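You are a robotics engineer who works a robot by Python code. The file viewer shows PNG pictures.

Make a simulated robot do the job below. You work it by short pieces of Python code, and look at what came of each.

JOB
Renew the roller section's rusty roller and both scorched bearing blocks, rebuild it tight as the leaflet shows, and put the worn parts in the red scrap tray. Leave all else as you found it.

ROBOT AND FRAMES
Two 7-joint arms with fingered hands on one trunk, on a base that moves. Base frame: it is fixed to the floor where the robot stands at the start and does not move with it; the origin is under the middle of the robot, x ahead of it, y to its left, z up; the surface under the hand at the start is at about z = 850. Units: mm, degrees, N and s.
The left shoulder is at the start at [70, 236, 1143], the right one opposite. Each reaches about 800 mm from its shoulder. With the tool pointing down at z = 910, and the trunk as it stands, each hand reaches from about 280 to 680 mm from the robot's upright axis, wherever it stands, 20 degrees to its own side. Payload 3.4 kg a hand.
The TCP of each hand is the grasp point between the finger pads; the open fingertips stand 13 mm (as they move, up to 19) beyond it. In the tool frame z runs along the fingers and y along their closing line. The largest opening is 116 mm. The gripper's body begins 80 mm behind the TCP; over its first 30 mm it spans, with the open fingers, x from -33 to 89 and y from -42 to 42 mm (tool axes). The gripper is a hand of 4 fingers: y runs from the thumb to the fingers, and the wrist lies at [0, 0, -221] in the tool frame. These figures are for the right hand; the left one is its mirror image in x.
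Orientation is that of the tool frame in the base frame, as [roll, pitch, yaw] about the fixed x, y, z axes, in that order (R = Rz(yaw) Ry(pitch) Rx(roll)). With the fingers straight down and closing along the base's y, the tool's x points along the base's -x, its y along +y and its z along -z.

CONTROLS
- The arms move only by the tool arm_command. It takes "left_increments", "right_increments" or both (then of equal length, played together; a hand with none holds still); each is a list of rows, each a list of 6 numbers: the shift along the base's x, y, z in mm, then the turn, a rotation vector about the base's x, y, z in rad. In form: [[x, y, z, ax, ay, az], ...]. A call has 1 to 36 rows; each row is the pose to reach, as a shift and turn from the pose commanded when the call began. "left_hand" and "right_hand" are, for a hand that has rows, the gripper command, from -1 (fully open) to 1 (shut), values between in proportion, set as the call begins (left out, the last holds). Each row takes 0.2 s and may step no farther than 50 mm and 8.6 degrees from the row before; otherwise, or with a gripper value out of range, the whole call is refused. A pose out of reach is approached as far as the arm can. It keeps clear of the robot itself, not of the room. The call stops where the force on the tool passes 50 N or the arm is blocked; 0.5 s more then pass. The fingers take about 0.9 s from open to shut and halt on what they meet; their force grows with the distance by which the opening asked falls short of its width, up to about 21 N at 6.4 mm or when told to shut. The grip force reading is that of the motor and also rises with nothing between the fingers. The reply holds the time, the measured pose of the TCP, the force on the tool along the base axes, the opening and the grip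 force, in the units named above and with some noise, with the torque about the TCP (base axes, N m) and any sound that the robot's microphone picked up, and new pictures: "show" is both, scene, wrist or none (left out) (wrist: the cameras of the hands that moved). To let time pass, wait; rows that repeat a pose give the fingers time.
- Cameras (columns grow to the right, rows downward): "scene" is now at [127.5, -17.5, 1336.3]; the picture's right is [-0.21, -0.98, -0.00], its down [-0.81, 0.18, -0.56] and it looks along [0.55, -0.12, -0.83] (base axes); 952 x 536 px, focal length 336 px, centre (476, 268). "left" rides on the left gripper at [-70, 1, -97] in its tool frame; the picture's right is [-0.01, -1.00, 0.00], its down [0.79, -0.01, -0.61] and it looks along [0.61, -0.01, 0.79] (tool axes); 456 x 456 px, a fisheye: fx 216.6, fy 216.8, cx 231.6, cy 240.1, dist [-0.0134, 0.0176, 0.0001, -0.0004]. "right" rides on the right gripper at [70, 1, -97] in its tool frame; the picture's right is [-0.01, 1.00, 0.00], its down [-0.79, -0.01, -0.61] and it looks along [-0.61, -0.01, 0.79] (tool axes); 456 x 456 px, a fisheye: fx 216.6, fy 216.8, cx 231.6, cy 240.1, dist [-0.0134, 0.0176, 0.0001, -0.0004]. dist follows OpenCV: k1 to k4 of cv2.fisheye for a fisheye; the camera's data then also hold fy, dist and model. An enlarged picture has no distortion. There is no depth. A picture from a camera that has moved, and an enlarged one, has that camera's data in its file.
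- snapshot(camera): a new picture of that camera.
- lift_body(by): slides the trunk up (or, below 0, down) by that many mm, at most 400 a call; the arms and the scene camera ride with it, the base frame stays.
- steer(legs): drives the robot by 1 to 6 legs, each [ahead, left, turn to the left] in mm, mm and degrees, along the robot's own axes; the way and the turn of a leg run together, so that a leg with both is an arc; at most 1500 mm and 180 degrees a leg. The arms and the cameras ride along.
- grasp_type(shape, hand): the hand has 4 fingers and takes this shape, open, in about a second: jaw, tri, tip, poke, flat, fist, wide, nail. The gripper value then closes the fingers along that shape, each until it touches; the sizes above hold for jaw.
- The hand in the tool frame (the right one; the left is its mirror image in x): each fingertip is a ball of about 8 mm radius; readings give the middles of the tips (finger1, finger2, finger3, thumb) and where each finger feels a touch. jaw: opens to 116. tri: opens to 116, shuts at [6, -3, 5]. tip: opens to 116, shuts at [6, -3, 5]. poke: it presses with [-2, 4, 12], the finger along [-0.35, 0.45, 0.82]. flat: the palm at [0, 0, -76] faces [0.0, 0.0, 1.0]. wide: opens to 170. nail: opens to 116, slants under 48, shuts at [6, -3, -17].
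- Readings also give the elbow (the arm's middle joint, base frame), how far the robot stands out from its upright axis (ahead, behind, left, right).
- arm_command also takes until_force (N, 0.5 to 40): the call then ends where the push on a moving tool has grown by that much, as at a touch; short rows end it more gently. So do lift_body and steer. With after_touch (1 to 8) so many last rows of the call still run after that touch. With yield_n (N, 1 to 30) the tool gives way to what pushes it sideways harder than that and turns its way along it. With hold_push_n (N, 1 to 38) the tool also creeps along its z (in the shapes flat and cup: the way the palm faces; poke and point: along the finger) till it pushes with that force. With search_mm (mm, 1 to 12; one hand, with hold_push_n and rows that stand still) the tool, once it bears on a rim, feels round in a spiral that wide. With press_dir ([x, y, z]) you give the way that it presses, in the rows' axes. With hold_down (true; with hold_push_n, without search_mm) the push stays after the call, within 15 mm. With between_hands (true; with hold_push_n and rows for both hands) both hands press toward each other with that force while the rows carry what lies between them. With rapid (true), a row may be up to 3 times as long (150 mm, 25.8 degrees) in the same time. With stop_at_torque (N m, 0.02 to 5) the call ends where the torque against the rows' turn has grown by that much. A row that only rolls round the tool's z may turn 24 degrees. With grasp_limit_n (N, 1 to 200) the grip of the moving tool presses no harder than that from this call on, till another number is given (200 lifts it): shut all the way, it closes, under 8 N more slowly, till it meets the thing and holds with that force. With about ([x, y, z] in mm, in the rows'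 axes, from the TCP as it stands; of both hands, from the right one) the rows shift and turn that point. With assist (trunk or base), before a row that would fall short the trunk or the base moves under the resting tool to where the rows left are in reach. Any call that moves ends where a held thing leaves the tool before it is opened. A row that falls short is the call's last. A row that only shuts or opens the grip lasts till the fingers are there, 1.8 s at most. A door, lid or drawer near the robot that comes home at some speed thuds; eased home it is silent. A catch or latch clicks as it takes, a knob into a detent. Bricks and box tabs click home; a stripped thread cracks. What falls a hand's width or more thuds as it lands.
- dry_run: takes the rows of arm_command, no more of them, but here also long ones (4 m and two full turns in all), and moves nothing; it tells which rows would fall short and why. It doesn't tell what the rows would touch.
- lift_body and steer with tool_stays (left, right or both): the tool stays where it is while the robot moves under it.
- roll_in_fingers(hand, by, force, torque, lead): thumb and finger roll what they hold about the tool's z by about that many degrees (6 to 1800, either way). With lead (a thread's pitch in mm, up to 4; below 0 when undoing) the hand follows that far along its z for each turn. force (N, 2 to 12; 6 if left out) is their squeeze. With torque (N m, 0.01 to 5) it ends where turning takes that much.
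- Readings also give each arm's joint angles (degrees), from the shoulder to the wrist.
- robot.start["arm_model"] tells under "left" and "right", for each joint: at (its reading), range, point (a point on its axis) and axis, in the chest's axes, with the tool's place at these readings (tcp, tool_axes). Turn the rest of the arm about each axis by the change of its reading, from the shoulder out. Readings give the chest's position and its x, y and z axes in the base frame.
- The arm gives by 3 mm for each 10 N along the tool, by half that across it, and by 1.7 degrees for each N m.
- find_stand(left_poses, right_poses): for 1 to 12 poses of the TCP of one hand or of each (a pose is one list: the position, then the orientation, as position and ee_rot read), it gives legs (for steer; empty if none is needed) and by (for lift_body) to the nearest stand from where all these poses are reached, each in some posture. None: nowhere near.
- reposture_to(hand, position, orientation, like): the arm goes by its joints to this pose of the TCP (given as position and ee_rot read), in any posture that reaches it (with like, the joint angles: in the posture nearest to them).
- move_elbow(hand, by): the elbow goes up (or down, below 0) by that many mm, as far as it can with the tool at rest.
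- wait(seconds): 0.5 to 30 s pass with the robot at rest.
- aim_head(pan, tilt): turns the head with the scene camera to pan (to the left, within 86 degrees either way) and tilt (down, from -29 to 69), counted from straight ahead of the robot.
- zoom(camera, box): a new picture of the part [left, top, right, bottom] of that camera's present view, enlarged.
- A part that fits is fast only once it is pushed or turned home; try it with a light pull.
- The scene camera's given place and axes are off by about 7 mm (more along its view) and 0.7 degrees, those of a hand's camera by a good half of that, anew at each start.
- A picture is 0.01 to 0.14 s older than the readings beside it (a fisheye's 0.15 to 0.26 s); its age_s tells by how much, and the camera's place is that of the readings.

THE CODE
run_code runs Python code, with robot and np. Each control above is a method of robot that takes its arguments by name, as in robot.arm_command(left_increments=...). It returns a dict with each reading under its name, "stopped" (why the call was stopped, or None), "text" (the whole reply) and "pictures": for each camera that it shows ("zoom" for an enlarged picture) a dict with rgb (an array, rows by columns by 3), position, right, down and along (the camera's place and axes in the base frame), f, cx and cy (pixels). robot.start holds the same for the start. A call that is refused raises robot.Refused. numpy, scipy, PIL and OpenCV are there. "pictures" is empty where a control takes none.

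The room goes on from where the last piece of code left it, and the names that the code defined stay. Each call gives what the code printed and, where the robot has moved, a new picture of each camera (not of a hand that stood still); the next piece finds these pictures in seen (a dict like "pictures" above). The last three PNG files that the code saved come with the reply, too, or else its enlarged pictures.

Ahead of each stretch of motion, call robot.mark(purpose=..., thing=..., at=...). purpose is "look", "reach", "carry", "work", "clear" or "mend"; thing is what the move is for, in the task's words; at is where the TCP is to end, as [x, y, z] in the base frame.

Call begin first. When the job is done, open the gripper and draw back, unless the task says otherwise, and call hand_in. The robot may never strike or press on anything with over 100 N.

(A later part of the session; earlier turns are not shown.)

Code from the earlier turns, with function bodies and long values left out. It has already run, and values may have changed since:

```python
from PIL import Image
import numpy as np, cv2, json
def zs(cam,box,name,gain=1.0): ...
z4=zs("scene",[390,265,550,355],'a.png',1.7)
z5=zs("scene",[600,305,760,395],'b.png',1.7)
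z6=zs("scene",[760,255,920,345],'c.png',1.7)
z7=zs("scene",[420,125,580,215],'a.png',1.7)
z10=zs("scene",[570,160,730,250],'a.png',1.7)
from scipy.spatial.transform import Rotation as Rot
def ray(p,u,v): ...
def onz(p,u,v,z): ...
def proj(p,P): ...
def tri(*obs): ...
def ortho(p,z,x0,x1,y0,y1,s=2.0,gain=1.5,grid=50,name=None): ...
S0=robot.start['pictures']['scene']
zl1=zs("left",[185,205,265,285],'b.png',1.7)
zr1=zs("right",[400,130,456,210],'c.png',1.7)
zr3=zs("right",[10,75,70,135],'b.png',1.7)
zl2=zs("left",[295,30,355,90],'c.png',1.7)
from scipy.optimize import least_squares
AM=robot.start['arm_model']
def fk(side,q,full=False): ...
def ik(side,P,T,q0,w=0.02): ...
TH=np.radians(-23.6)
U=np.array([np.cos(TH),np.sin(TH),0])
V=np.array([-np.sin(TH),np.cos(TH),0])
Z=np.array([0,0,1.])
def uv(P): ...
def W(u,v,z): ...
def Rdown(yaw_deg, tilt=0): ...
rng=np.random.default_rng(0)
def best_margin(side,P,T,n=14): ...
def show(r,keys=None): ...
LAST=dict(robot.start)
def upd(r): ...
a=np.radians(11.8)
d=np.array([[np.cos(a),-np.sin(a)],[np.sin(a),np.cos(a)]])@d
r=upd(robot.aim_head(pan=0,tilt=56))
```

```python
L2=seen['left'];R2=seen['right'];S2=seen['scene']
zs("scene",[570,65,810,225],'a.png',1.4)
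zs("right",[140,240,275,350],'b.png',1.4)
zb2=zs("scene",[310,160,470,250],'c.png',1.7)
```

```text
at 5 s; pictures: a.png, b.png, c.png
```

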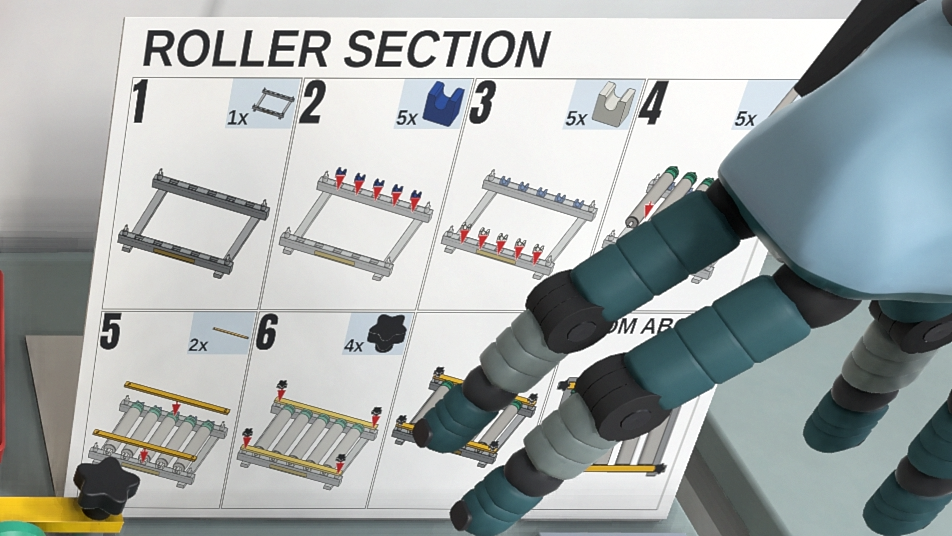

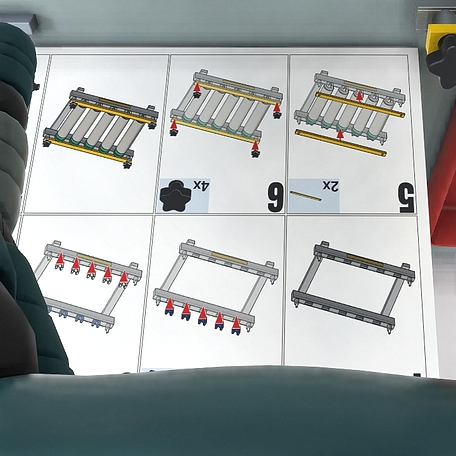

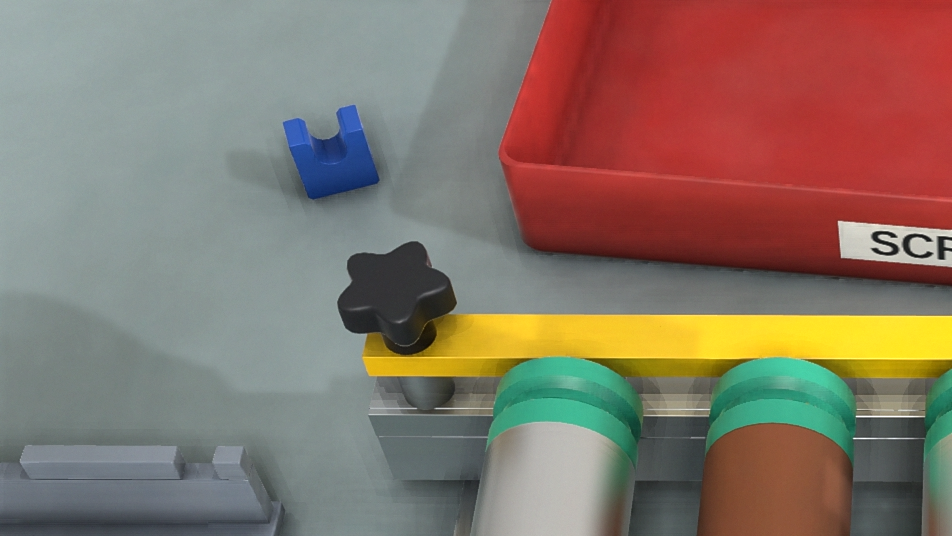

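```python
s2NL=zs("scene",[290,305,450,395],'a.png',1.7)
s2NR=zs("scene",[510,305,670,395],'b.png',1.7)
s2FR=zs("scene",[460,170,620,260],'c.png',1.7)
```

```text
at 5 s; pictures: a.png, b.png, c.png
```

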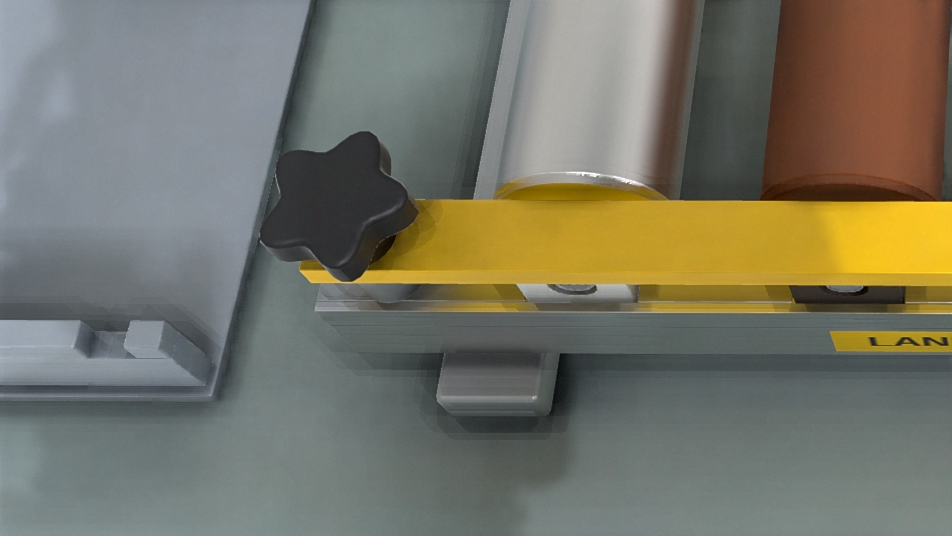

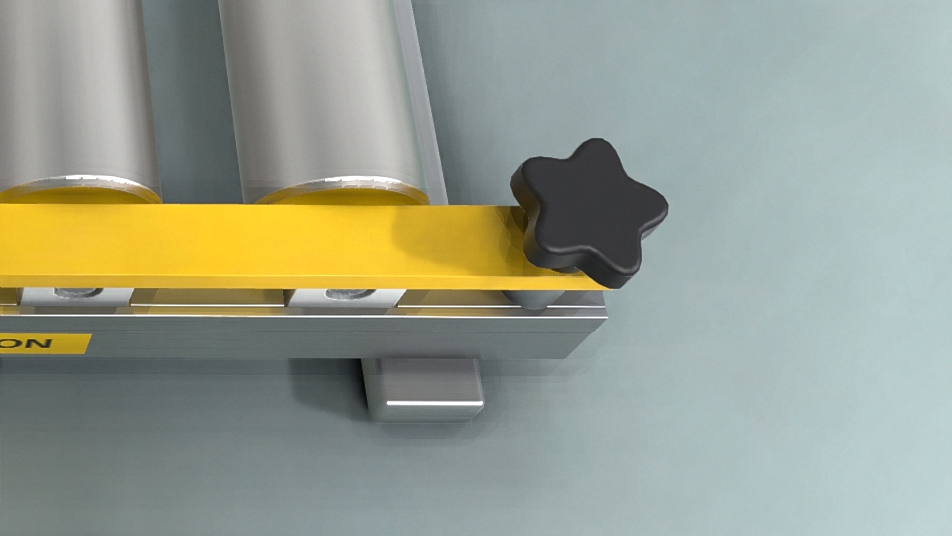

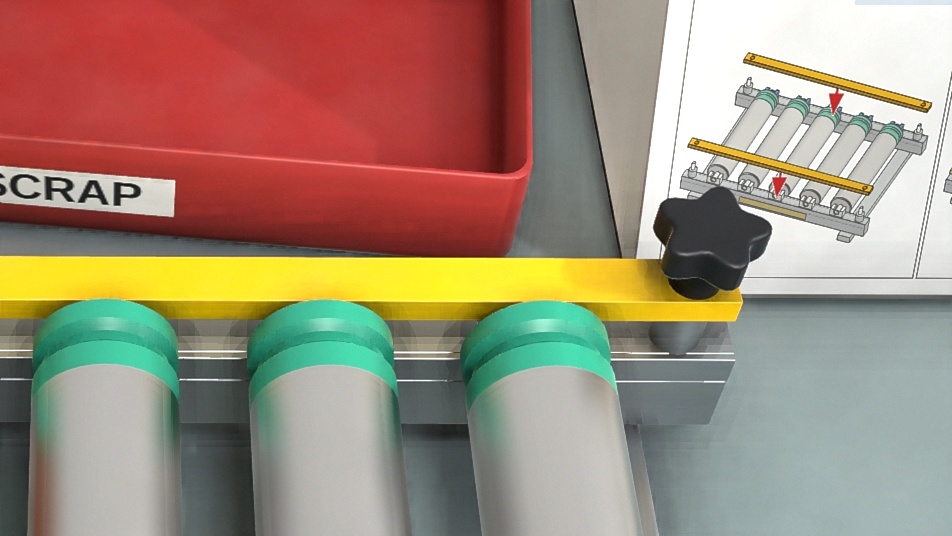

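```python
def zoom(cam,box):
    return robot.zoom(camera=cam, box=[int(round(b)) for b in box])['pictures']['zoom']
def zat(cam,P,half,pic=None):
    pic=pic or seen[cam]
    c=proj(pic,P); H,Wd=pic['rgb'].shape[:2]
    hx=half*(Wd/H if cam=='scene' else 1)
    x0=np.clip(c[0]-hx,0,Wd-2*hx);y0=np.clip(c[1]-half,0,H-2*half)
    return zoom(cam,[x0,y0,x0+2*hx,y0+2*half])
def tile(ps,name,gain=1.6,scale=1):
    ims=[np.clip((p['rgb'] if isinstance(p,dict) else p)*float(gain),0,255).astype(np.uint8) for p in ps]
    im=np.hstack(ims)
    if scale!=1: im=cv2.resize(im,None,fx=scale,fy=scale,interpolation=cv2.INTER_CUBIC)
    Image.fromarray(im).save(name)
l2FL=zat('left',W(598,166,945),30);l2FR=zat('left',W(597,-231,945),30);l2W=zat('left',W(483,-468,870),25)
r2NR=zat('right',W(326,-231,945),30);r2FR=zat('right',W(597,-231,945),30);r2W=zat('right',W(483,-468,870),30)
r2FL=zat('right',W(650,200,910),30);l2NL=zat('left',W(327,166,945),30);r2S=zat('right',W(660,-450,860),80)
tile([l2FL,l2FR,l2W],'a.png');tile([r2NR,r2FR,r2W],'b.png');tile([r2FL,l2NL,r2S],'c.png')
s2W=zat('scene',W(483,-468,870),45)
```

```text
at 5 s; pictures: a.png, b.png, c.png
```

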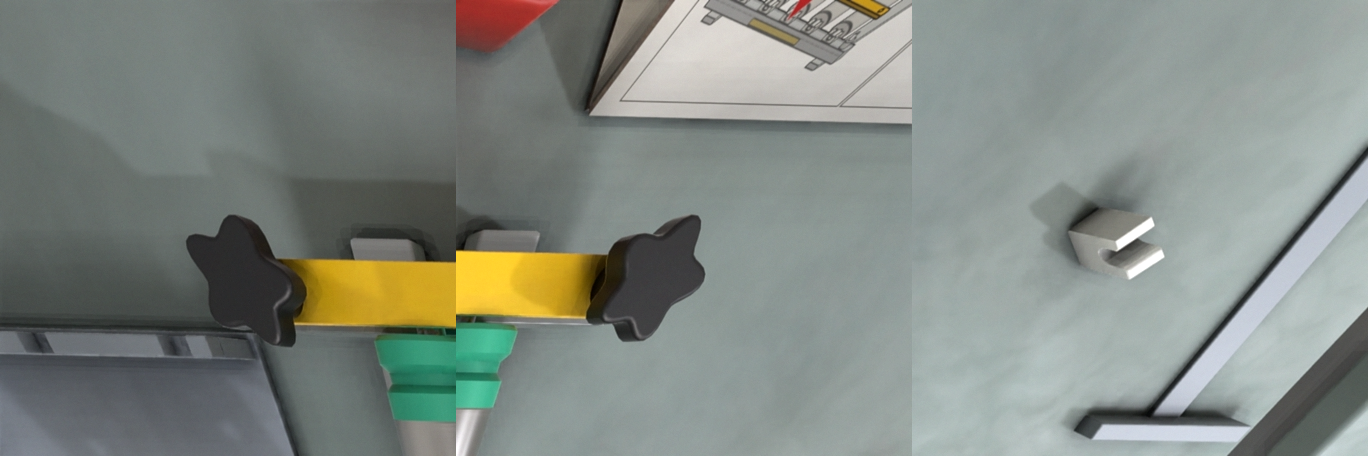

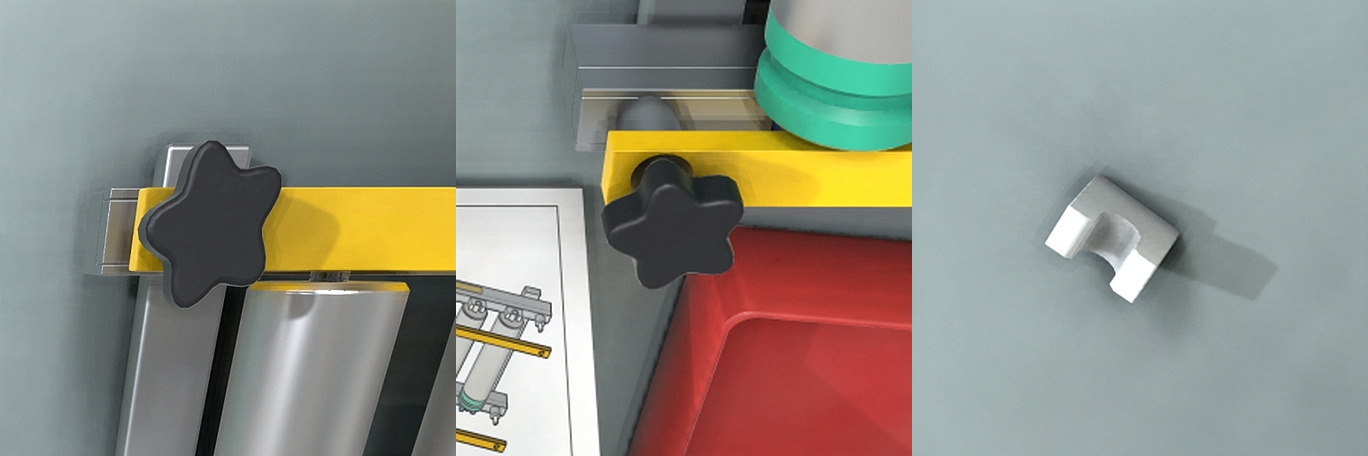

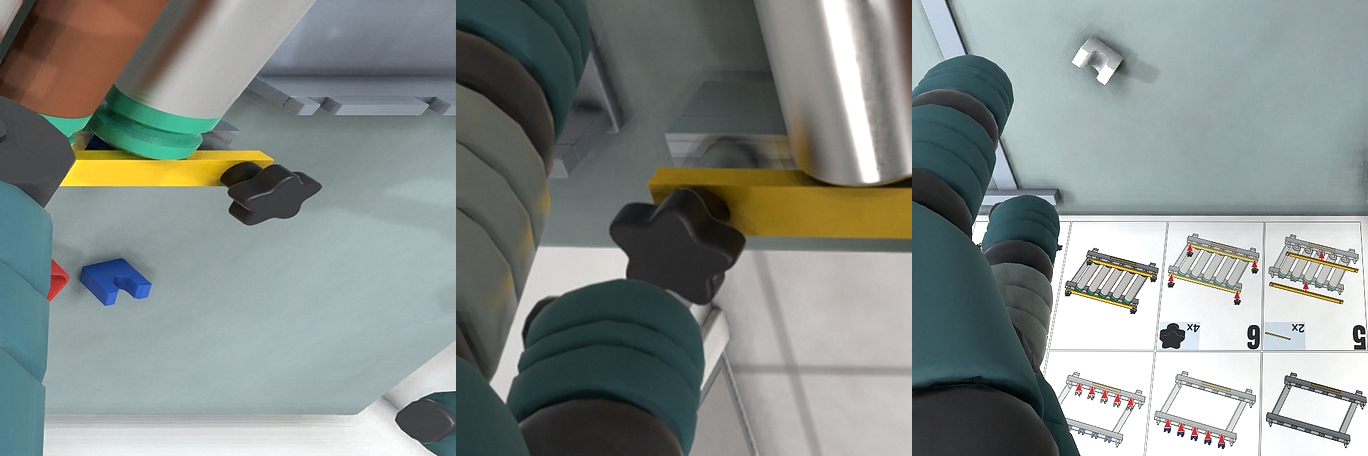

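```python
OBS={}
def ob(name,cam,view,p,u,v,s=2.0): OBS.setdefault(name,[]).append((cam,view,p,u,v,s))
for a in [('NL','scene',0,z4,117,135),('NL','left',0,zl1,196,258),('NL','scene',2,s2NL,332,200),('NL','left',2,l2NL,219,258,4),('NL','right',0,zr1,338,378,4),
 ('FL','scene',0,z7,217,195),('FL','left',0,zl2,205,262,3),('FL','scene',2,zb2,395,277),('FL','left',2,l2FL,237,281,3),('FL','right',2,r2FL,281,197,3),
 ('NR','scene',0,z5,775,243),('NR','scene',2,s2NR,595,204),('NR','right',2,r2NR,214,222),
 ('FR','scene',0,z10,735,176),('FR','scene',2,s2FR,714,225),('FR','left',2,l2FR,201,277,3),('FR','right',2,r2FR,217,240),
 ('wbNL','scene',0,z6,328,268),('wbNL','right',2,r2W,268,232),('wbNL','right',0,zr3,220,335),
 ('wbNR','scene',0,z6,440,344),('wbNR','right',2,r2W,188,175),
 ('wtFL','scene',0,z6,442,189),('wtFL','right',2,r2W,219,303),('wtFL','left',2,l2W,240,217),('wtFL','right',0,zr3,161,341),
 ('wtFR','scene',0,z6,561,263),('wtFR','right',2,r2W,134,243),('wtFR','left',2,l2W,252,256),('wtFR','right',0,zr3,98,280),
 ('wtNR','scene',0,z6,537,297),('wtNR','left',2,l2W,217,279),('wtNR','right',0,zr3,109,262),
 ('leafc','left',2,l2FR,134,116),('leafc','right',2,r2FR,126,187),('leafi','left',2,l2FR,165,101),('leafi','right',2,r2FR,101,206),
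 ('fbarLn','scene',2,zb2,363,357),('fbarLn','scene',0,z7,165,279),('fbarLn','right',2,r2FL,275,163,3),
 ('fbarRn','scene',2,s2FR,743,303),('fbarRn','scene',0,z10,749,281),('fbarRn','right',2,r2FR,150,150),
 ('nbarLn','scene',2,s2NL,300,269),('nbarLn','scene',0,z4,60,214),('nbarLn','left',0,zl1,134,203),
 ('nbarLf','left',0,zl1,158,150),('nbarLf','left',2,l2NL,192,181),
 ('bbNL','scene',2,zb2,310,198),('bbNL','right',2,r2FL,122,258),('bbNL','scene',0,z7,98,151),
 ('bbNR','scene',2,zb2,379,180),('bbNR','right',2,r2FL,81,267),
 ('btFL','scene',2,zb2,283,122),('btFL','right',2,r2FL,149,297),
 ('btFR','scene',2,zb2,355,105),('btFR','right',2,r2FL,106,306),
 ('railNL','scene',2,s2NL,315,311),('railNL','scene',0,z4,61,273),('railNL','left',0,zl1,126,137),
 ('railNR','scene',2,s2NR,608,317),('railNR','scene',0,z5,722,389),('railNR','right',2,r2NR,110,189),
 ('railFRn','scene',2,s2FR,734,359),('railFRn','scene',0,z10,716,348),('railFRn','right',2,r2FR,126,90),
 ]: ob(*a)
CAL={c:np.zeros(6) for c in('scene','left','right')}
def corr(p,x,dv=None):
    A=np.array([p['right'],p['down'],p['along']]).T
    u_,_,vt=np.linalg.svd(A);A=u_@vt
    x=x if dv is None else x+dv
    B=A@Rot.from_rotvec(np.radians(x[3:])).as_matrix()
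    q=dict(p);q['position']=np.array(p['position'])+A@x[:3];q['right'],q['down'],q['along']=B.T
    return q
FIX={}
def ba(verbose=True):
    global PTS,VIEW
    names=[n for n in OBS if n not in FIX];cams=['scene','left','right']
    views=sorted({(o[0],o[1]) for n in OBS for o in OBS[n]},key=str)
    X0=[]
    for n in names:
        X0.append(tri(*[(corr(o[2],CAL[o[0]]),o[3],o[4]) for o in OBS[n]])[0])
    x0=np.r_[np.concatenate([CAL[c] for c in cams]),np.zeros(6*len(views)),np.ravel(X0)]
    def un(x):
        C=dict(zip(cams,x[:18].reshape(3,6)));Vw=dict(zip(views,x[18:18+6*len(views)].reshape(-1,6)));P=dict(zip(names,x[18+6*len(views):].reshape(-1,3)));P.update(FIX);return C,Vw,P
    def f(x,det=False):
        C,Vw,P=un(x);r=[];cache={}
        for n in OBS:
            for c,vw,p,u,v,s in OBS[n]:
                k=id(p)
                if k not in cache: cache[k]=corr(p,C[c],Vw[(c,vw)])
                e=(proj(cache[k],P[n])-[u,v])
                if det and np.abs(e).max()>2*s: print('  big',n,c,vw,e.round(1))
                r+=list(e/s)
        r+=list(C['scene']/[4,4,6,.45,.45,.45])+list(C['left']/[2.5,2.5,3.5,.3,.3,.3])+list(C['right']/[2.5,2.5,3.5,.3,.3,.3])
        for k in views: r+=list(Vw[k]/[.6,.6,.6,.06,.06,.06])
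        return np.array(r)
    s=least_squares(f,x0,loss='soft_l1',f_scale=1.5,x_scale='jac',max_nfev=25)
    C,VIEW,PTS=un(s.x);CAL.update(C);f(s.x,True)
    if verbose:
        print('cost',s.cost,len(s.fun))
        for c in cams: print(c,C[c].round(2))
        for n in PTS: print(n,uv(PTS[n]))
import time;t=time.time();ba();print(time.time()-t)
```

```text
cost 19.398136277694608 186
scene [ -4.13   2.42 -11.41  -0.11   0.11   0.12]
left [ 2.8   0.72  0.45 -0.41 -0.07 -0.19]
right [ 1.05  0.86  3.92 -0.   -0.15 -0.16]
NL [320.6 169.5 957.6]
FL [593.3 168.6 959.2]
NR [ 319.1 -233.1  957.1]
FR [ 594.1 -233.8  956. ]
wbNL [ 488.3 -465.9  848.2]
wbNR [ 469.3 -488.3  847.7]
wtFL [ 500.8 -477.3  875.5]
wtFR [ 481.3 -499.2  875.8]
wtNR [ 469.4 -489.2  875.5]
leafc [ 657.3 -239.5  852.1]
leafi [ 660.8 -248.6  858.1]
fbarLn [583.2 184.  932.6]
fbarRn [ 584.  -249.5  928.6]
nbarLn [311.3 184.7 932.1]
nbarLf [329.9 185.  930.8]
bbNL [748.3 258.  846.9]
bbNR [758.9 230.3 846.7]
btFL [760.  262.1 877.9]
btFR [770.8 234.5 877.5]
railNL [309.9 189.8 902.5]
railNR [ 309.4 -252.7  902. ]
railFRn [ 581.4 -253.1  902.9]
5.886816501617432
at 5 s; pictures: none, as the robot has not moved
```

```python
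for i in range(4):
    r=robot.snapshot(camera='left');p=r['pictures']['left'];print(p['position'],p['along'],p['right'])
print(r.keys(),r['text'])
def cp(cam,p): return corr(p,CAL[cam])
def orthoUV(cam,p,z,u0,u1,v0,v1,s=6.0,gain=1.7,grid=10,name=None):
    p=cp(cam,p)
    H=int((u1-u0)*s);Wd=int((v1-v0)*s)
    UU,VV=np.meshgrid(u1-np.arange(H)/s,v1-np.arange(Wd)/s,indexing='ij')
    P=UU[...,None]*U+VV[...,None]*V+z*Z
    m=proj(p,P).astype(np.float32)
    im=cv2.remap(p['rgb'],m[...,0],m[...,1],cv2.INTER_CUBIC)
    im=np.clip(im*float(gain),0,255).astype(np.uint8)
    if grid:
        ov=im.copy()
        for x in np.arange(np.ceil(u0/grid)*grid,u1,grid):
            r=int(round((u1-x)*s));cv2.line(ov,(0,r),(Wd,r),(0,255,255),1)
        for y in np.arange(np.ceil(v0/grid)*grid,v1,grid):
            c=int(round((v1-y)*s));cv2.line(ov,(c,0),(c,H),(0,255,255),1)
        im=cv2.addWeighted(ov,0.25,im,0.75,0)
        for x in np.arange(np.ceil(u0/grid)*grid,u1,grid):
            r=int(round((u1-x)*s));cv2.putText(im,str(int(x)),(0,r-2),0,0.35,(255,0,255),1)
        for y in np.arange(np.ceil(v0/grid)*grid,v1,grid):
            c=int(round((v1-y)*s));cv2.putText(im,str(int(y)),(c+2,10),0,0.35,(255,0,255),1)
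    if name: Image.fromarray(im).save(name)
    return im
ims=[]
for n,p in [('NL',s2NL),('NR',s2NR),('FL',zb2),('FR',s2FR)]:
    c=uv(PTS[n]).round();ims.append(orthoUV('scene',p,956.5,c[0]-30,c[0]+30,c[1]-30,c[1]+30,s=5.5,gain=2.5))
tile(ims,'a.png',1)
```

```text
[ 509.4 -241.8 1284.5] [-0.5601  0.2361 -0.7941] [-0.3872 -0.922  -0.001 ]
[ 509.4 -241.8 1284.5] [-0.5601  0.2361 -0.7941] [-0.3872 -0.922  -0.001 ]
[ 509.4 -241.8 1284.5] [-0.5601  0.2361 -0.7941] [-0.3872 -0.922  -0.001 ]
[ 509.4 -241.8 1284.5] [-0.5601  0.2361 -0.7941] [-0.3872 -0.922  -0.001 ]
dict_keys(['stopped', 'text', 'taken', 'pictures']) taken
at 5 s; pictures: a.png
```

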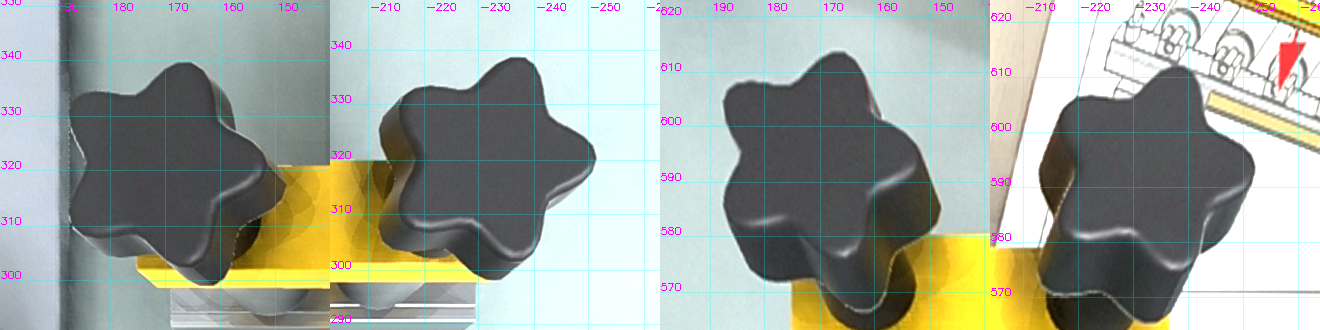

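```python
RT=Rot.from_euler('z',TH).as_matrix()
def RU(yaw,tilt=0,side=0):
    # table frame: yaw about vertical, then lean fingers forward (tilt) and to the left (side)
    return RT@Rot.from_euler('x',side,degrees=True).as_matrix()@Rdown(yaw,tilt)
def meas(s,r=None):
    r=r or LAST
    return np.array(r[s+'_position'],float),Rot.from_euler('xyz',r[s+'_ee_rot'],degrees=True).as_matrix()
CMD={'left':[np.array([445.2,-213.0,1187.4]),Rot.from_euler('xyz',[179.85,-0.05,156.8],degrees=True).as_matrix()],
     'right':[np.array([230.0,-456.4,1179.6]),Rot.from_euler('xyz',[179.87,-0.12,156.6],degrees=True).as_matrix()]}
def ypose(R):
    M=RT.T@R@Rdown(0).T
    return Rot.from_matrix(M).as_euler('zyx',degrees=True)*[1,-1,1]   # yaw, tilt, side
def rows_of(s,poses):
    P0,R0_=CMD[s]
    return [[float(x) for x in np.r_[P-P0,Rot.from_matrix(R@R0_.T).as_rotvec()]] for P,R in poses]
from scipy.interpolate import PchipInterpolator
def curve(s,wps,yaw0=None):
    # wps: list of (u,v,z,yaw,tilt,side); returns dense array incl. start
    P0,R0_=CMD[s];y=ypose(R0_)
    ref=YAW.get(s,0) if yaw0 is None else yaw0
    y[0]+=360*round((ref-y[0])/360)
    A=np.array([np.r_[P0@U,P0@V,P0[2],y]]+[np.r_[w,np.zeros(6-len(w))] for w in wps],float)
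    d=np.diff(A,axis=0);L=np.maximum(np.maximum(np.linalg.norm(d[:,:3],axis=1),5.2*np.linalg.norm(d[:,3:],axis=1)),1e-3)
    t=np.r_[0,np.cumsum(L)]
    return PchipInterpolator(t,A)(np.linspace(0,t[-1],400))
YAW={'left':0,'right':0}
def sample(D,step=42,n=None):
    d=np.diff(D,axis=0);L=np.maximum(np.linalg.norm(d[:,:3],axis=1)/step,np.linalg.norm(d[:,3:],axis=1)/8.2)+1e-9
    t=np.r_[0,np.cumsum(L)]
    need=int(np.ceil(t[-1]+(1.0 if t[-1]>2 else 0)))
    n=max(n or 0,need,1)
    w=np.ones(n)
    if n>=need and t[-1]>2: w[0]=0.6;w[-1]=0.4
    tt=np.cumsum(w)/w.sum()*t[-1]
    return np.array([np.interp(tt,t,D[:,i]) for i in range(6)]).T
def topose(A): return [(W(*a[:3]),RU(*a[3:])) for a in A]
def st(r=None,sides=('left','right')):
    r=r or LAST
    for s in sides:
        P,R=meas(s,r);F=np.array(r[s+'_wrist_force']);T=np.array(r[s+'_torque'])
        print(s[0].upper(),'uvz',uv(P),'ypr',ypose(R).round(1),'err',uv(P-CMD[s][0]),'F',uv(F),'T',(RT.T@T).round(2),'open',r[s+'_opening'],'gf',r[s+'_grasp_force'],'q',np.round(r[s+'_joint angles']).astype(int))
def extra(r):
    for l in r['text'].split('\n'):
        if not l.startswith(('time_s','left_pos','left_ee','left_wrist','left_torque','left_open','left_grasp','left_shape','left_fingertips','left_joint','left_elbow','right_pos','right_ee','right_wrist','right_torque','right_open','right_grasp','right_shape','right_fingertips','right_joint','right_elbow','trunk travel','robot x','stands out','chest ','head pan')): print('  >',l)
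def plan(left=None,right=None,step=42,n=None,hold=0):
    D={s:curve(s,w) for s,w in(('left',left),('right',right)) if w is not None}
    n=max([len(sample(d,step,n)) for d in D.values()])
    A={s:sample(d,step,n) for s,d in D.items()}
    return {s:np.vstack([a]+[a[-1:]]*hold) for s,a in A.items()}
def dry(left=None,right=None,**k):
    A=plan(left,right,**k)
    r=robot.dry_run(**{s+'_increments':rows_of(s,topose(a)) for s,a in A.items()});print(len(list(A.values())[0]),'rows:',r['text']);return r
def run(A,lh=None,rh=None,quiet=False,**kw):
    args={s+'_increments':rows_of(s,topose(a)) for s,a in A.items()}
    if lh is not None: args['left_hand']=float(lh)
    if rh is not None: args['right_hand']=float(rh)
    r=upd(robot.arm_command(**args,**kw))
    soft=any(k in kw for k in('hold_push_n','yield_n'))
    for s,a in A.items():
        if r['stopped'] or soft:
            CMD[s]=list(meas(s,r));y=ypose(CMD[s][1])[0]
            c=a[:,3];k=np.argmin(np.abs((c-y+180)%360-180));YAW[s]=y+360*round((c[k]-y)/360)
        else: CMD[s]=list(topose(a[-1:])[0]);YAW[s]=a[-1,3]
    if r['stopped']: print('STOPPED:',r['stopped'])
    if not quiet: extra(r);st(r,list(A))
    return r
def go(left=None,right=None,step=42,n=None,hold=0,**kw):
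    return run(plan(left,right,step,n,hold),**kw)
def op(mm): return 1-2*mm/116.
def chestpose(s,P,R):
    C=np.array(LAST['chest axes']);c=np.array(LAST['chest position'])
    # rows of "chest axes" are the axes in the base frame
    return C@(P-c),C@R
def follow(s,A):
    q=np.array(LAST[s+'_joint angles'])
    for P,R in topose(A): q,e=ik(s,*chestpose(s,P,R),q,0.05)
    return q.round(),round(e,1)
for s,v in(('left',169.5),('right',-233.1)):
    A=plan(**{s:[(320,v,1000,0)]})[s];print(s,follow(s,A))
for y in (-108,-144): dry(left=[(320,169.5,1000,y),(320,169.5,955,y)])
for y in (-36,-72,-108,-144): dry(right=[(320,-233,1000,y),(320,-233,955,y)])
```

```text
left (array([ 77.,  69., -82., 141., -96.,  91., -18.]), np.float64(0.0))
right (array([-27., 144.,  20., 142., -69.,  44., 156.]), np.float64(0.0))
17 rows: every row is in reach
left fingertips at the last pose, as now bent (base frame): [[397.0, -30.0, 951.0], [422.0, -1.0, 951.0], [323.0, 86.0, 951.0], [298.0, 58.0, 951.0]]
21 rows: every row is in reach
left fingertips at the last pose, as now bent (base frame): [[356.0, -40.0, 951.0], [393.0, -32.0, 951.0], [365.0, 97.0, 951.0], [327.0, 89.0, 951.0]]
8 rows: right hand would fall short: row 5, 6, 7, 8 (row 5: joint 2, 7 at its end (1 is at the shoulder); short by 5.0 mm and 1.0 degrees; another posture of the arm reaches the last pose; with assist the robot looks for a place from which the rows are in reach)
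right fingertips at the last pose, as now bent (base frame): [[246.0, -289.0, 951.0], [265.0, -322.0, 951.0], [152.0, -389.0, 951.0], [132.0, -356.0, 951.0]]
12 rows: right hand would fall short: row 7, 8, 9, 10, 11, 12 (row 7: joint 2, 7 at its end (1 is at the shoulder); short by 17.0 mm and 6.0 degrees; another posture of the arm reaches the last pose; with assist the robot looks for a place from which the rows are in reach)
right fingertips at the last pose, as now bent (base frame): [[266.0, -326.0, 951.0], [263.0, -364.0, 951.0], [131.0, -352.0, 951.0], [135.0, -314.0, 951.0]]
17 rows: right hand would fall short: row 8, 9, 10, 11, 12, 13, 14, 15, 16, 17 (row 8: joint 2, 7 at its end (1 is at the shoulder); short by 10.0 mm and 6.0 degrees; another posture of the arm reaches the last pose; with assist the robot looks for a place from which the rows are in reach)
right fingertips at the last pose, as now bent (base frame): [[261.0, -369.0, 951.0], [236.0, -397.0, 951.0], [137.0, -309.0, 951.0], [162.0, -281.0, 951.0]]
21 rows: right hand would fall short: row 8, 9, 10, 11, 12, 13, 14, 15, 16, 17, 18, 19, 20, 21 (row 8: joint 2, 7 at its end (1 is at the shoulder); short by 6.0 mm and 6.0 degrees; another posture of the arm reaches the last pose; with assist the robot looks for a place from which the rows are in reach)
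right fingertips at the last pose, as now bent (base frame): [[232.0, -399.0, 951.0], [195.0, -408.0, 951.0], [166.0, -279.0, 951.0], [203.0, -270.0, 951.0]]
at 5 s; pictures: scene
```

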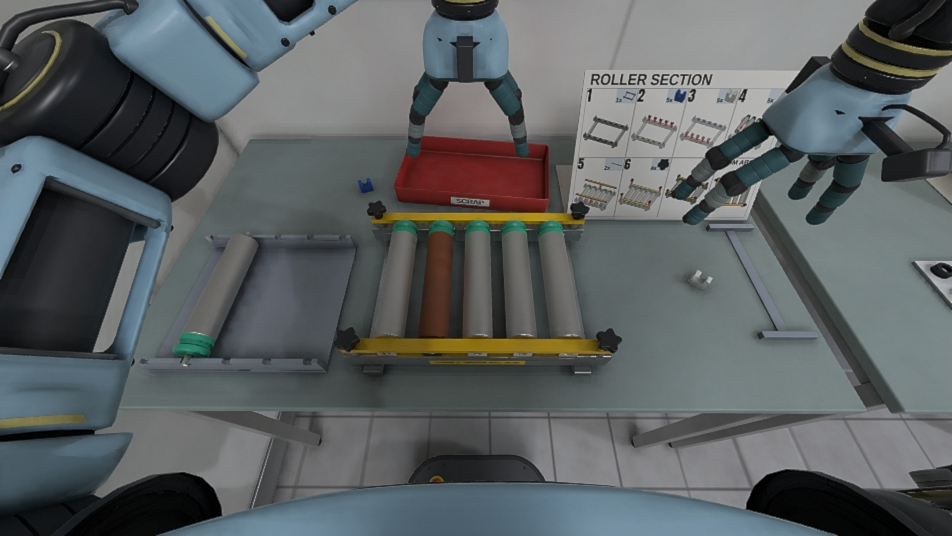

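```python
tgt=W(330,-233.1,1040)
qs=np.array(LAST['right_joint angles'])
for yaw,q0 in [(0,[77,69,82,141,96,91,-162]),(0,[77,69,82,141,96,91,162]),(36,[77,69,82,141,96,91,-126]),(36,[77,69,82,141,96,91,126]),(-144,[77,69,82,141,-84,-91,-126]),(0,[77,69,82,141,-84,-91,18])]:
    q,e=ik('right',*chestpose('right',tgt,RU(yaw)),np.array(q0,float),0.05);print(yaw,q.round(),round(e,1))
    if e<1:
        C=np.array(LAST['chest axes']);c=np.array(LAST['chest position'])
        for t in np.linspace(0,1,7):
            P,T,pts=fk('right',qs+(q-qs)*t,True);print('    ',uv(C.T@P+c),uv(C.T@pts[3]+c),(T[:,2]).round(2))
print(np.array(LAST['chest axes'])@U)
```

```text
0 [154. -23. 147. 137.  58.  55.  20.] 109.5
0 [170. 147. 135. 144. 164. 112. 136.] 212.8
36 [154. -23. 147. 137.  58.  55. -16.] 109.5
36 [170. 147. 135. 144. 164. 112. 100.] 212.8
-144 [ 154.  -23.  147.  137. -122.  -55.  -16.] 109.4
0 [146. -23. 147. 144. -99. -50. 172.] 127.0
[ 0.99998251 -0.0046292   0.00254179]
at 5 s; pictures: none, as the robot has not moved
```

```python
for yaw,q0 in [(0,[77,69,-82,141,-96,91,162]),(36,[77,69,-82,141,-96,91,126]),(-144,[77,69,-82,141,84,-91,126]),(36,[0,85,-10,141,-96,91,126])]:
    q,e=ik('right',*chestpose('right',tgt,RU(yaw)),np.array(q0,float),0.05);print(yaw,q.round(),round(e,1))
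    if e<1:
        C=np.array(LAST['chest axes']);c=np.array(LAST['chest position'])
        for t in np.linspace(0,1,7):
            P,T,pts=fk('right',qs+(q-qs)*t,True);print('    ',uv(C.T@P+c),uv(C.T@pts[3]+c),(T[:,2]).round(2))
```

```text
0 [ 82.  68. -77. 139. -88.  96. 162.] 0.0
     [ 391.1 -325.  1181.4] [ 123.2 -469.7 1424.8] [ 0.  0. -1.]
     [ 368.2 -374.2 1159.2] [  85.1 -504.3 1384.4] [ 0.01  0.05 -1.  ]
     [ 350.1 -382.8 1122.9] [  70.  -528.4 1332.8] [-0.    0.13 -0.99]
     [ 341.8 -358.  1087.2] [  80.1 -541.  1281.7] [-0.03  0.19 -0.98]
     [ 338.8 -314.  1061.6] [ 112.3 -541.6 1242.7] [-0.06  0.19 -0.98]
     [ 335.3 -267.4 1047.3] [ 158.5 -531.1 1224.3] [-0.06  0.13 -0.99]
     [ 330.  -233.1 1040. ] [ 208.  -510.8 1230.6] [ 0. -0. -1.]
36 [ 82.  68. -77. 139. -88.  96. 126.] 0.0
     [ 391.1 -325.  1181.4] [ 123.2 -469.7 1424.8] [ 0.  0. -1.]
     [ 368.2 -374.2 1159.2] [  85.1 -504.3 1384.4] [ 0.01  0.05 -1.  ]
     [ 350.1 -382.8 1122.9] [  70.  -528.4 1332.8] [-0.    0.13 -0.99]
     [ 341.8 -358.  1087.2] [  80.1 -541.  1281.7] [-0.03  0.19 -0.98]
     [ 338.8 -314.  1061.6] [ 112.3 -541.6 1242.7] [-0.06  0.19 -0.98]
     [ 335.3 -267.4 1047.3] [ 158.5 -531.1 1224.4] [-0.06  0.13 -0.99]
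     [ 330.  -233.1 1040. ] [ 208.  -510.8 1230.6] [ 0. -0. -1.]
-144 [ 82.  68. -77. 139.  92. -96. 126.] 0.0
     [ 391.1 -325.  1181.4] [ 123.2 -469.7 1424.8] [ 0.  0. -1.]
     [ 433.5 -244.8 1223.6] [  85.1 -504.3 1384.4] [ 0.31  0.64 -0.71]
     [ 495.  -246.4 1307.7] [  70.  -528.4 1332.8] [ 0.65  0.74 -0.16]
     [ 547.2 -300.6 1312.3] [  80.2 -541.  1281.7] [0.9  0.44 0.04]
     [ 556.6 -302.4 1213.2] [ 112.4 -541.6 1242.7] [ 0.93  0.24 -0.29]
     [ 477.5 -244.4 1094.2] [ 158.6 -531.1 1224.3] [ 0.59  0.23 -0.78]
     [ 330.  -233.1 1040. ] [ 208.1 -510.8 1230.5] [ 0. -0. -1.]
36 [ 44.  56. -38. 139. -98. 115. 125.] 0.1
     [ 391.1 -325.  1181.4] [ 123.2 -469.7 1424.8] [ 0.  0. -1.]
     [ 365.5 -366.3 1152.7] [ 100.8 -507.3 1377.5] [-0.04  0.03 -1.  ]
     [ 344.3 -377.5 1115.3] [  93.1 -531.9 1321.2] [-0.08  0.06 -0.99]
     [ 331.7 -362.9 1079.3] [ 102.2 -542.  1262.4] [-0.12  0.08 -0.99]
     [ 327.4 -329.2 1052.4] [ 127.4 -537.1 1208.2] [-0.13  0.07 -0.99]
     [ 328.2 -283.8 1039. ] [ 165.5 -517.6 1164.8] [-0.09  0.04 -0.99]
     [ 330.  -233.2 1039.9] [ 211.2 -484.8 1136.7] [ 0. -0. -1.]
at 5 s; pictures: none, as the robot has not moved
```

```python
def eul(R): return [float(x) for x in Rot.from_matrix(R).as_euler('xyz',degrees=True)]
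def mark(p,t,u,v,z): robot.mark(purpose=p,thing=t,at=[float(x) for x in W(u,v,z).round(1)])
mark("reach","near star knobs",319.3,-233.2,1010)
P=W(319.3,-233.2,1010);R=RU(0)
r=upd(robot.reposture_to(hand='right',position=[float(x) for x in P],orientation=eul(R),like=[80,68,-78,140,-90,93,162]))
CMD['right']=[P,R];YAW['right']=0;extra(r);st(r)
mark("reach","near star knobs",320.3,169.4,1000)
r=upd(robot.grasp_type(shape='tri',hand='left'));print(r['left_fingertips'],r['left_shape']);extra(r)
r=go(left=[(320.3,169.4,1000,-144)],right=[(319.3,-233.2,1000,0)],lh=op(60),rh=op(60))
print(r['left_fingertips'],r['right_fingertips'])
```

```text
L uvz [ 493.4  -16.3 1187.1] ypr [ 0.4 -0.1  0.1] err [ 0.2  0.6 -0.3] F [ 0.1 -0.7  0.4] T [-0.01 -0.03  0.  ] open 115.9 gf 0.1 q [102  10 -74  72 -84 110 -26]
R uvz [ 320.  -233.9 1009. ] ypr [0.2 0.2 0. ] err [ 0.7 -0.7 -1. ] F [-0.7 -1.2  0.4] T [ 0.02 -0.    0.01] open 115.9 gf 0.0 q [ 78  69 -79 142 -93  93 163]
[[-18.9, 65.6, 5.2], [19.2, 66.5, 4.8], [18.6, -66.1, 4.8], [-19.2, -65.7, 4.6]] tri
  > left joints allow a turn about the tool's z of: [10.0, -330.0]
  > right joints allow a turn about the tool's z of: [10.0, -330.0]
L uvz [ 319.3  169.8 1001. ] ypr [-1.437e+02 -0.000e+00 -1.000e-01] err [-1.   0.4  1. ] F [-0.5 -0.2  0.3] T [-0.02 -0.04 -0.03] open 59.4 gf 0.1 q [  84   69  -87  142  -94   90 -162]
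R uvz [ 319.6 -233.9 1000.6] ypr [ 0.2  0.2 -0.1] err [ 0.3 -0.7  0.6] F [-0.2  0.5  0.1] T [-0.01 -0.02 -0.02] open 59.8 gf 0.0 q [ 77  70 -80 142 -95  92 162]
[[-19.4, 37.3, 4.9], [18.5, 37.9, 5.3], [18.3, -38.0, 5.3], [-18.9, -38.1, 4.7]] [[18.4, 38.6, 4.3], [-19.1, 37.8, 5.3], [-18.3, -38.3, 5.7], [18.3, -38.1, 4.9]]
at 15 s; pictures: scene, right, left
```

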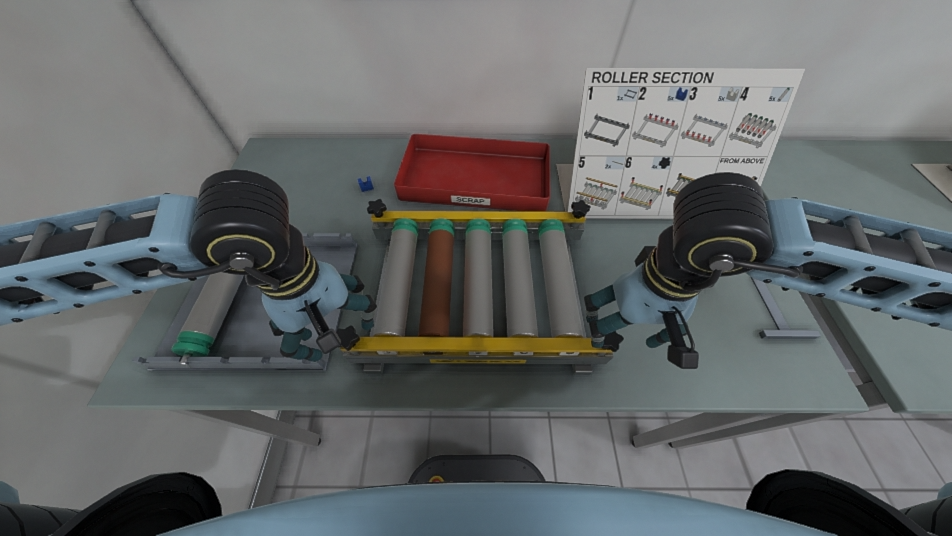

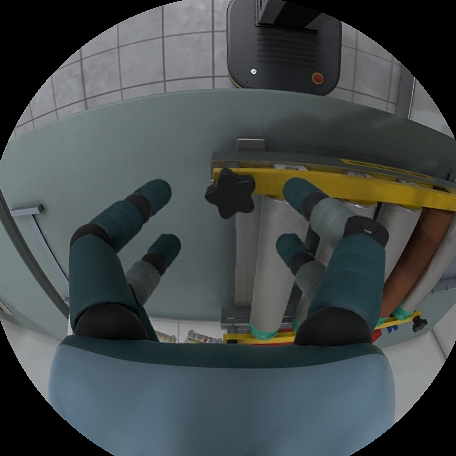

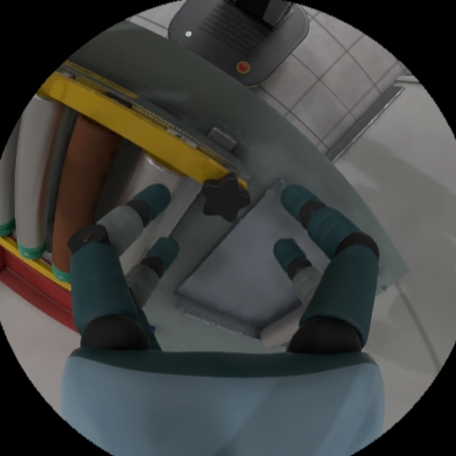

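```python
l3=zat('left',PTS['NL'],45);r3=zat('right',PTS['NR'],45)
l3f=zoom('left',[120,150,340,370]);r3f=zoom('right',[120,150,340,370])
def draw(cam,p,pts,gain=1.8,col=(255,0,0)):
    im=np.clip(p['rgb']*float(gain),0,255).astype(np.uint8).copy();q=cp(cam,p)
    for P in pts:
        c=proj(q,P)
        if np.all(np.abs(c)<3000): cv2.drawMarker(im,(int(round(c[0])),int(round(c[1]))),col,cv2.MARKER_CROSS,9,1)
    return im
def star(c,ph=-90,R=19.5): return [c]+[c+R*(np.cos(np.radians(ph+72*k))*U+np.sin(np.radians(ph+72*k))*V) for k in range(5)]
tile([draw('left',l3,star(PTS['NL'])+[PTS['railNL'],PTS['nbarLn'],PTS['nbarLf']],2.5),draw('right',r3,star(PTS['NR'])+[PTS['railNR']],2.5)],'a.png',1,1.4)
def tips(s,r=None):
    r=r or LAST;P,R=meas(s,r);return [P+R@np.array(t) for t in r[s+'_fingertips']]
def ballim(cam,p,gain=2.2):
    im=np.clip(p['rgb']*float(gain),0,255).astype(np.uint8).copy();q=cp(cam,p)
    for c in tips(cam):
        d=c-q['position'];d/=np.linalg.norm(d);a=np.cross(d,[0.3,0.5,0.8]);a/=np.linalg.norm(a);b=np.cross(d,a)
        pts=proj(q,np.array([c+8*(np.cos(t)*a+np.sin(t)*b) for t in np.linspace(0,6.283,30)]))
        cv2.polylines(im,[np.round(pts).astype(np.int32)],False,(255,0,0),1)
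    return im
tile([ballim('left',l3f),ballim('right',r3f)],'b.png',1,1.4)
s3L=zat('scene',W(320,170,960),45);s3R=zat('scene',W(320,-233,960),45)
```

```text
at 15 s; pictures: a.png, b.png
```

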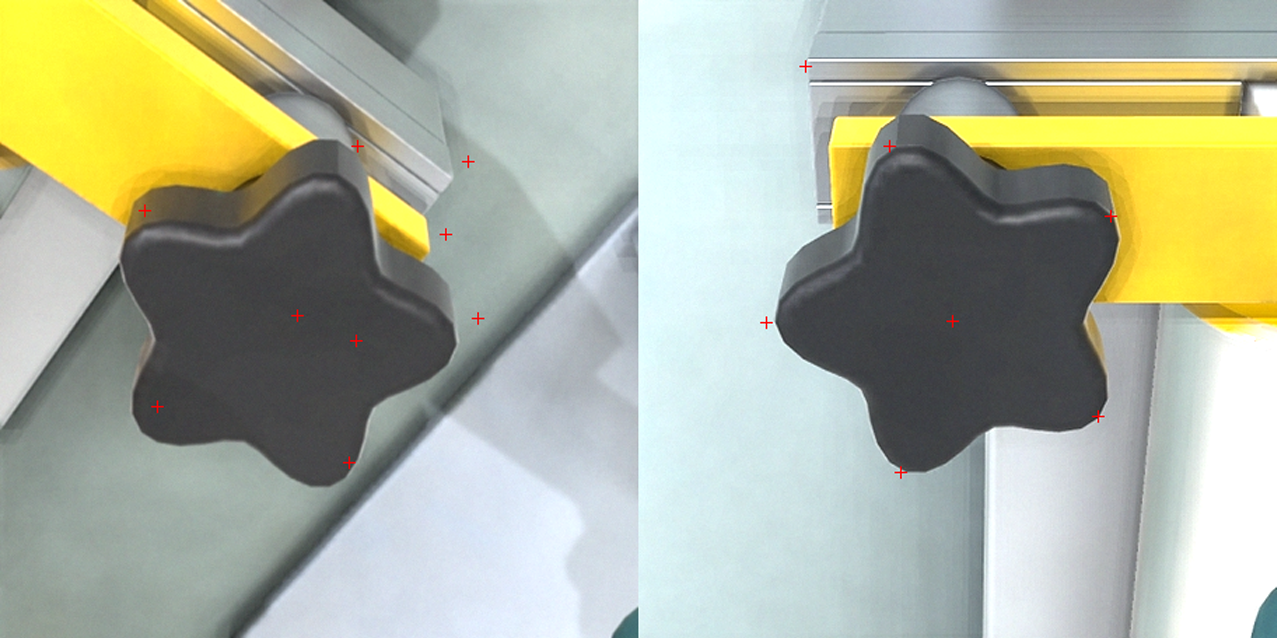

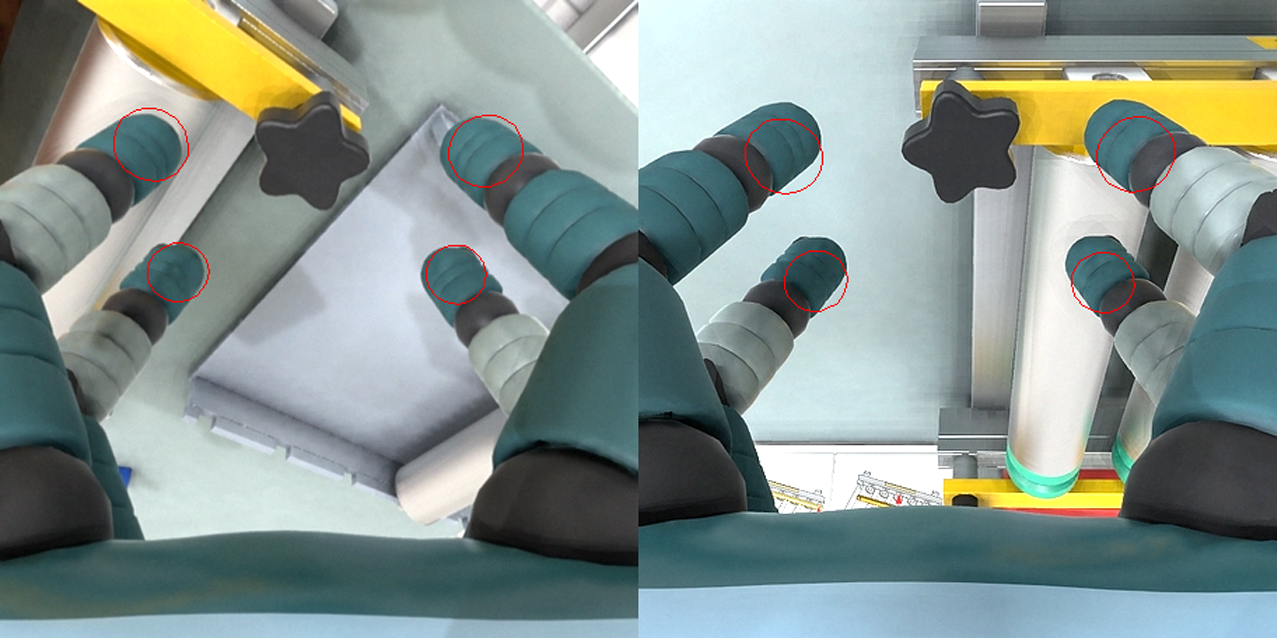

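```python
def toolpt(cam,p,t):
    # tool-frame point -> base, using the picture's own stated camera pose
    sg=-1 if cam=='left' else 1
    P,R=meas(cam);return P+R@np.array(t)
for cam,p in(('left',l3f),('right',r3f)):
    P,R=meas(cam);print(cam,R.T@(p['position']-P),R.T@p['along'],R.T@p['right'])
lt=[zat('left',c,22) for c in tips('left')];rt=[zat('right',c,22) for c in tips('right')]
tile(lt,'a.png',2.2,0.75);tile(rt,'b.png',2.2,0.75)
tile([ (lambda im:im[:,200:800])(draw('scene',s3L,tips('left'),2.2)),draw('scene',s3R,tips('right'),2.2)[:,200:800]],'c.png',1)
```

```text
left [-69.8290193    0.87311057 -97.4768985 ] [ 0.60712022 -0.00326489  0.7946371 ] [-0.00742991 -1.00000442  0.00156764]
right [ 70.06154052   0.85805862 -96.34679172] [-0.60593364 -0.00400881  0.79552816] [-0.00943299  0.99998818 -0.00211239]
at 15 s; pictures: a.png, b.png, c.png
```

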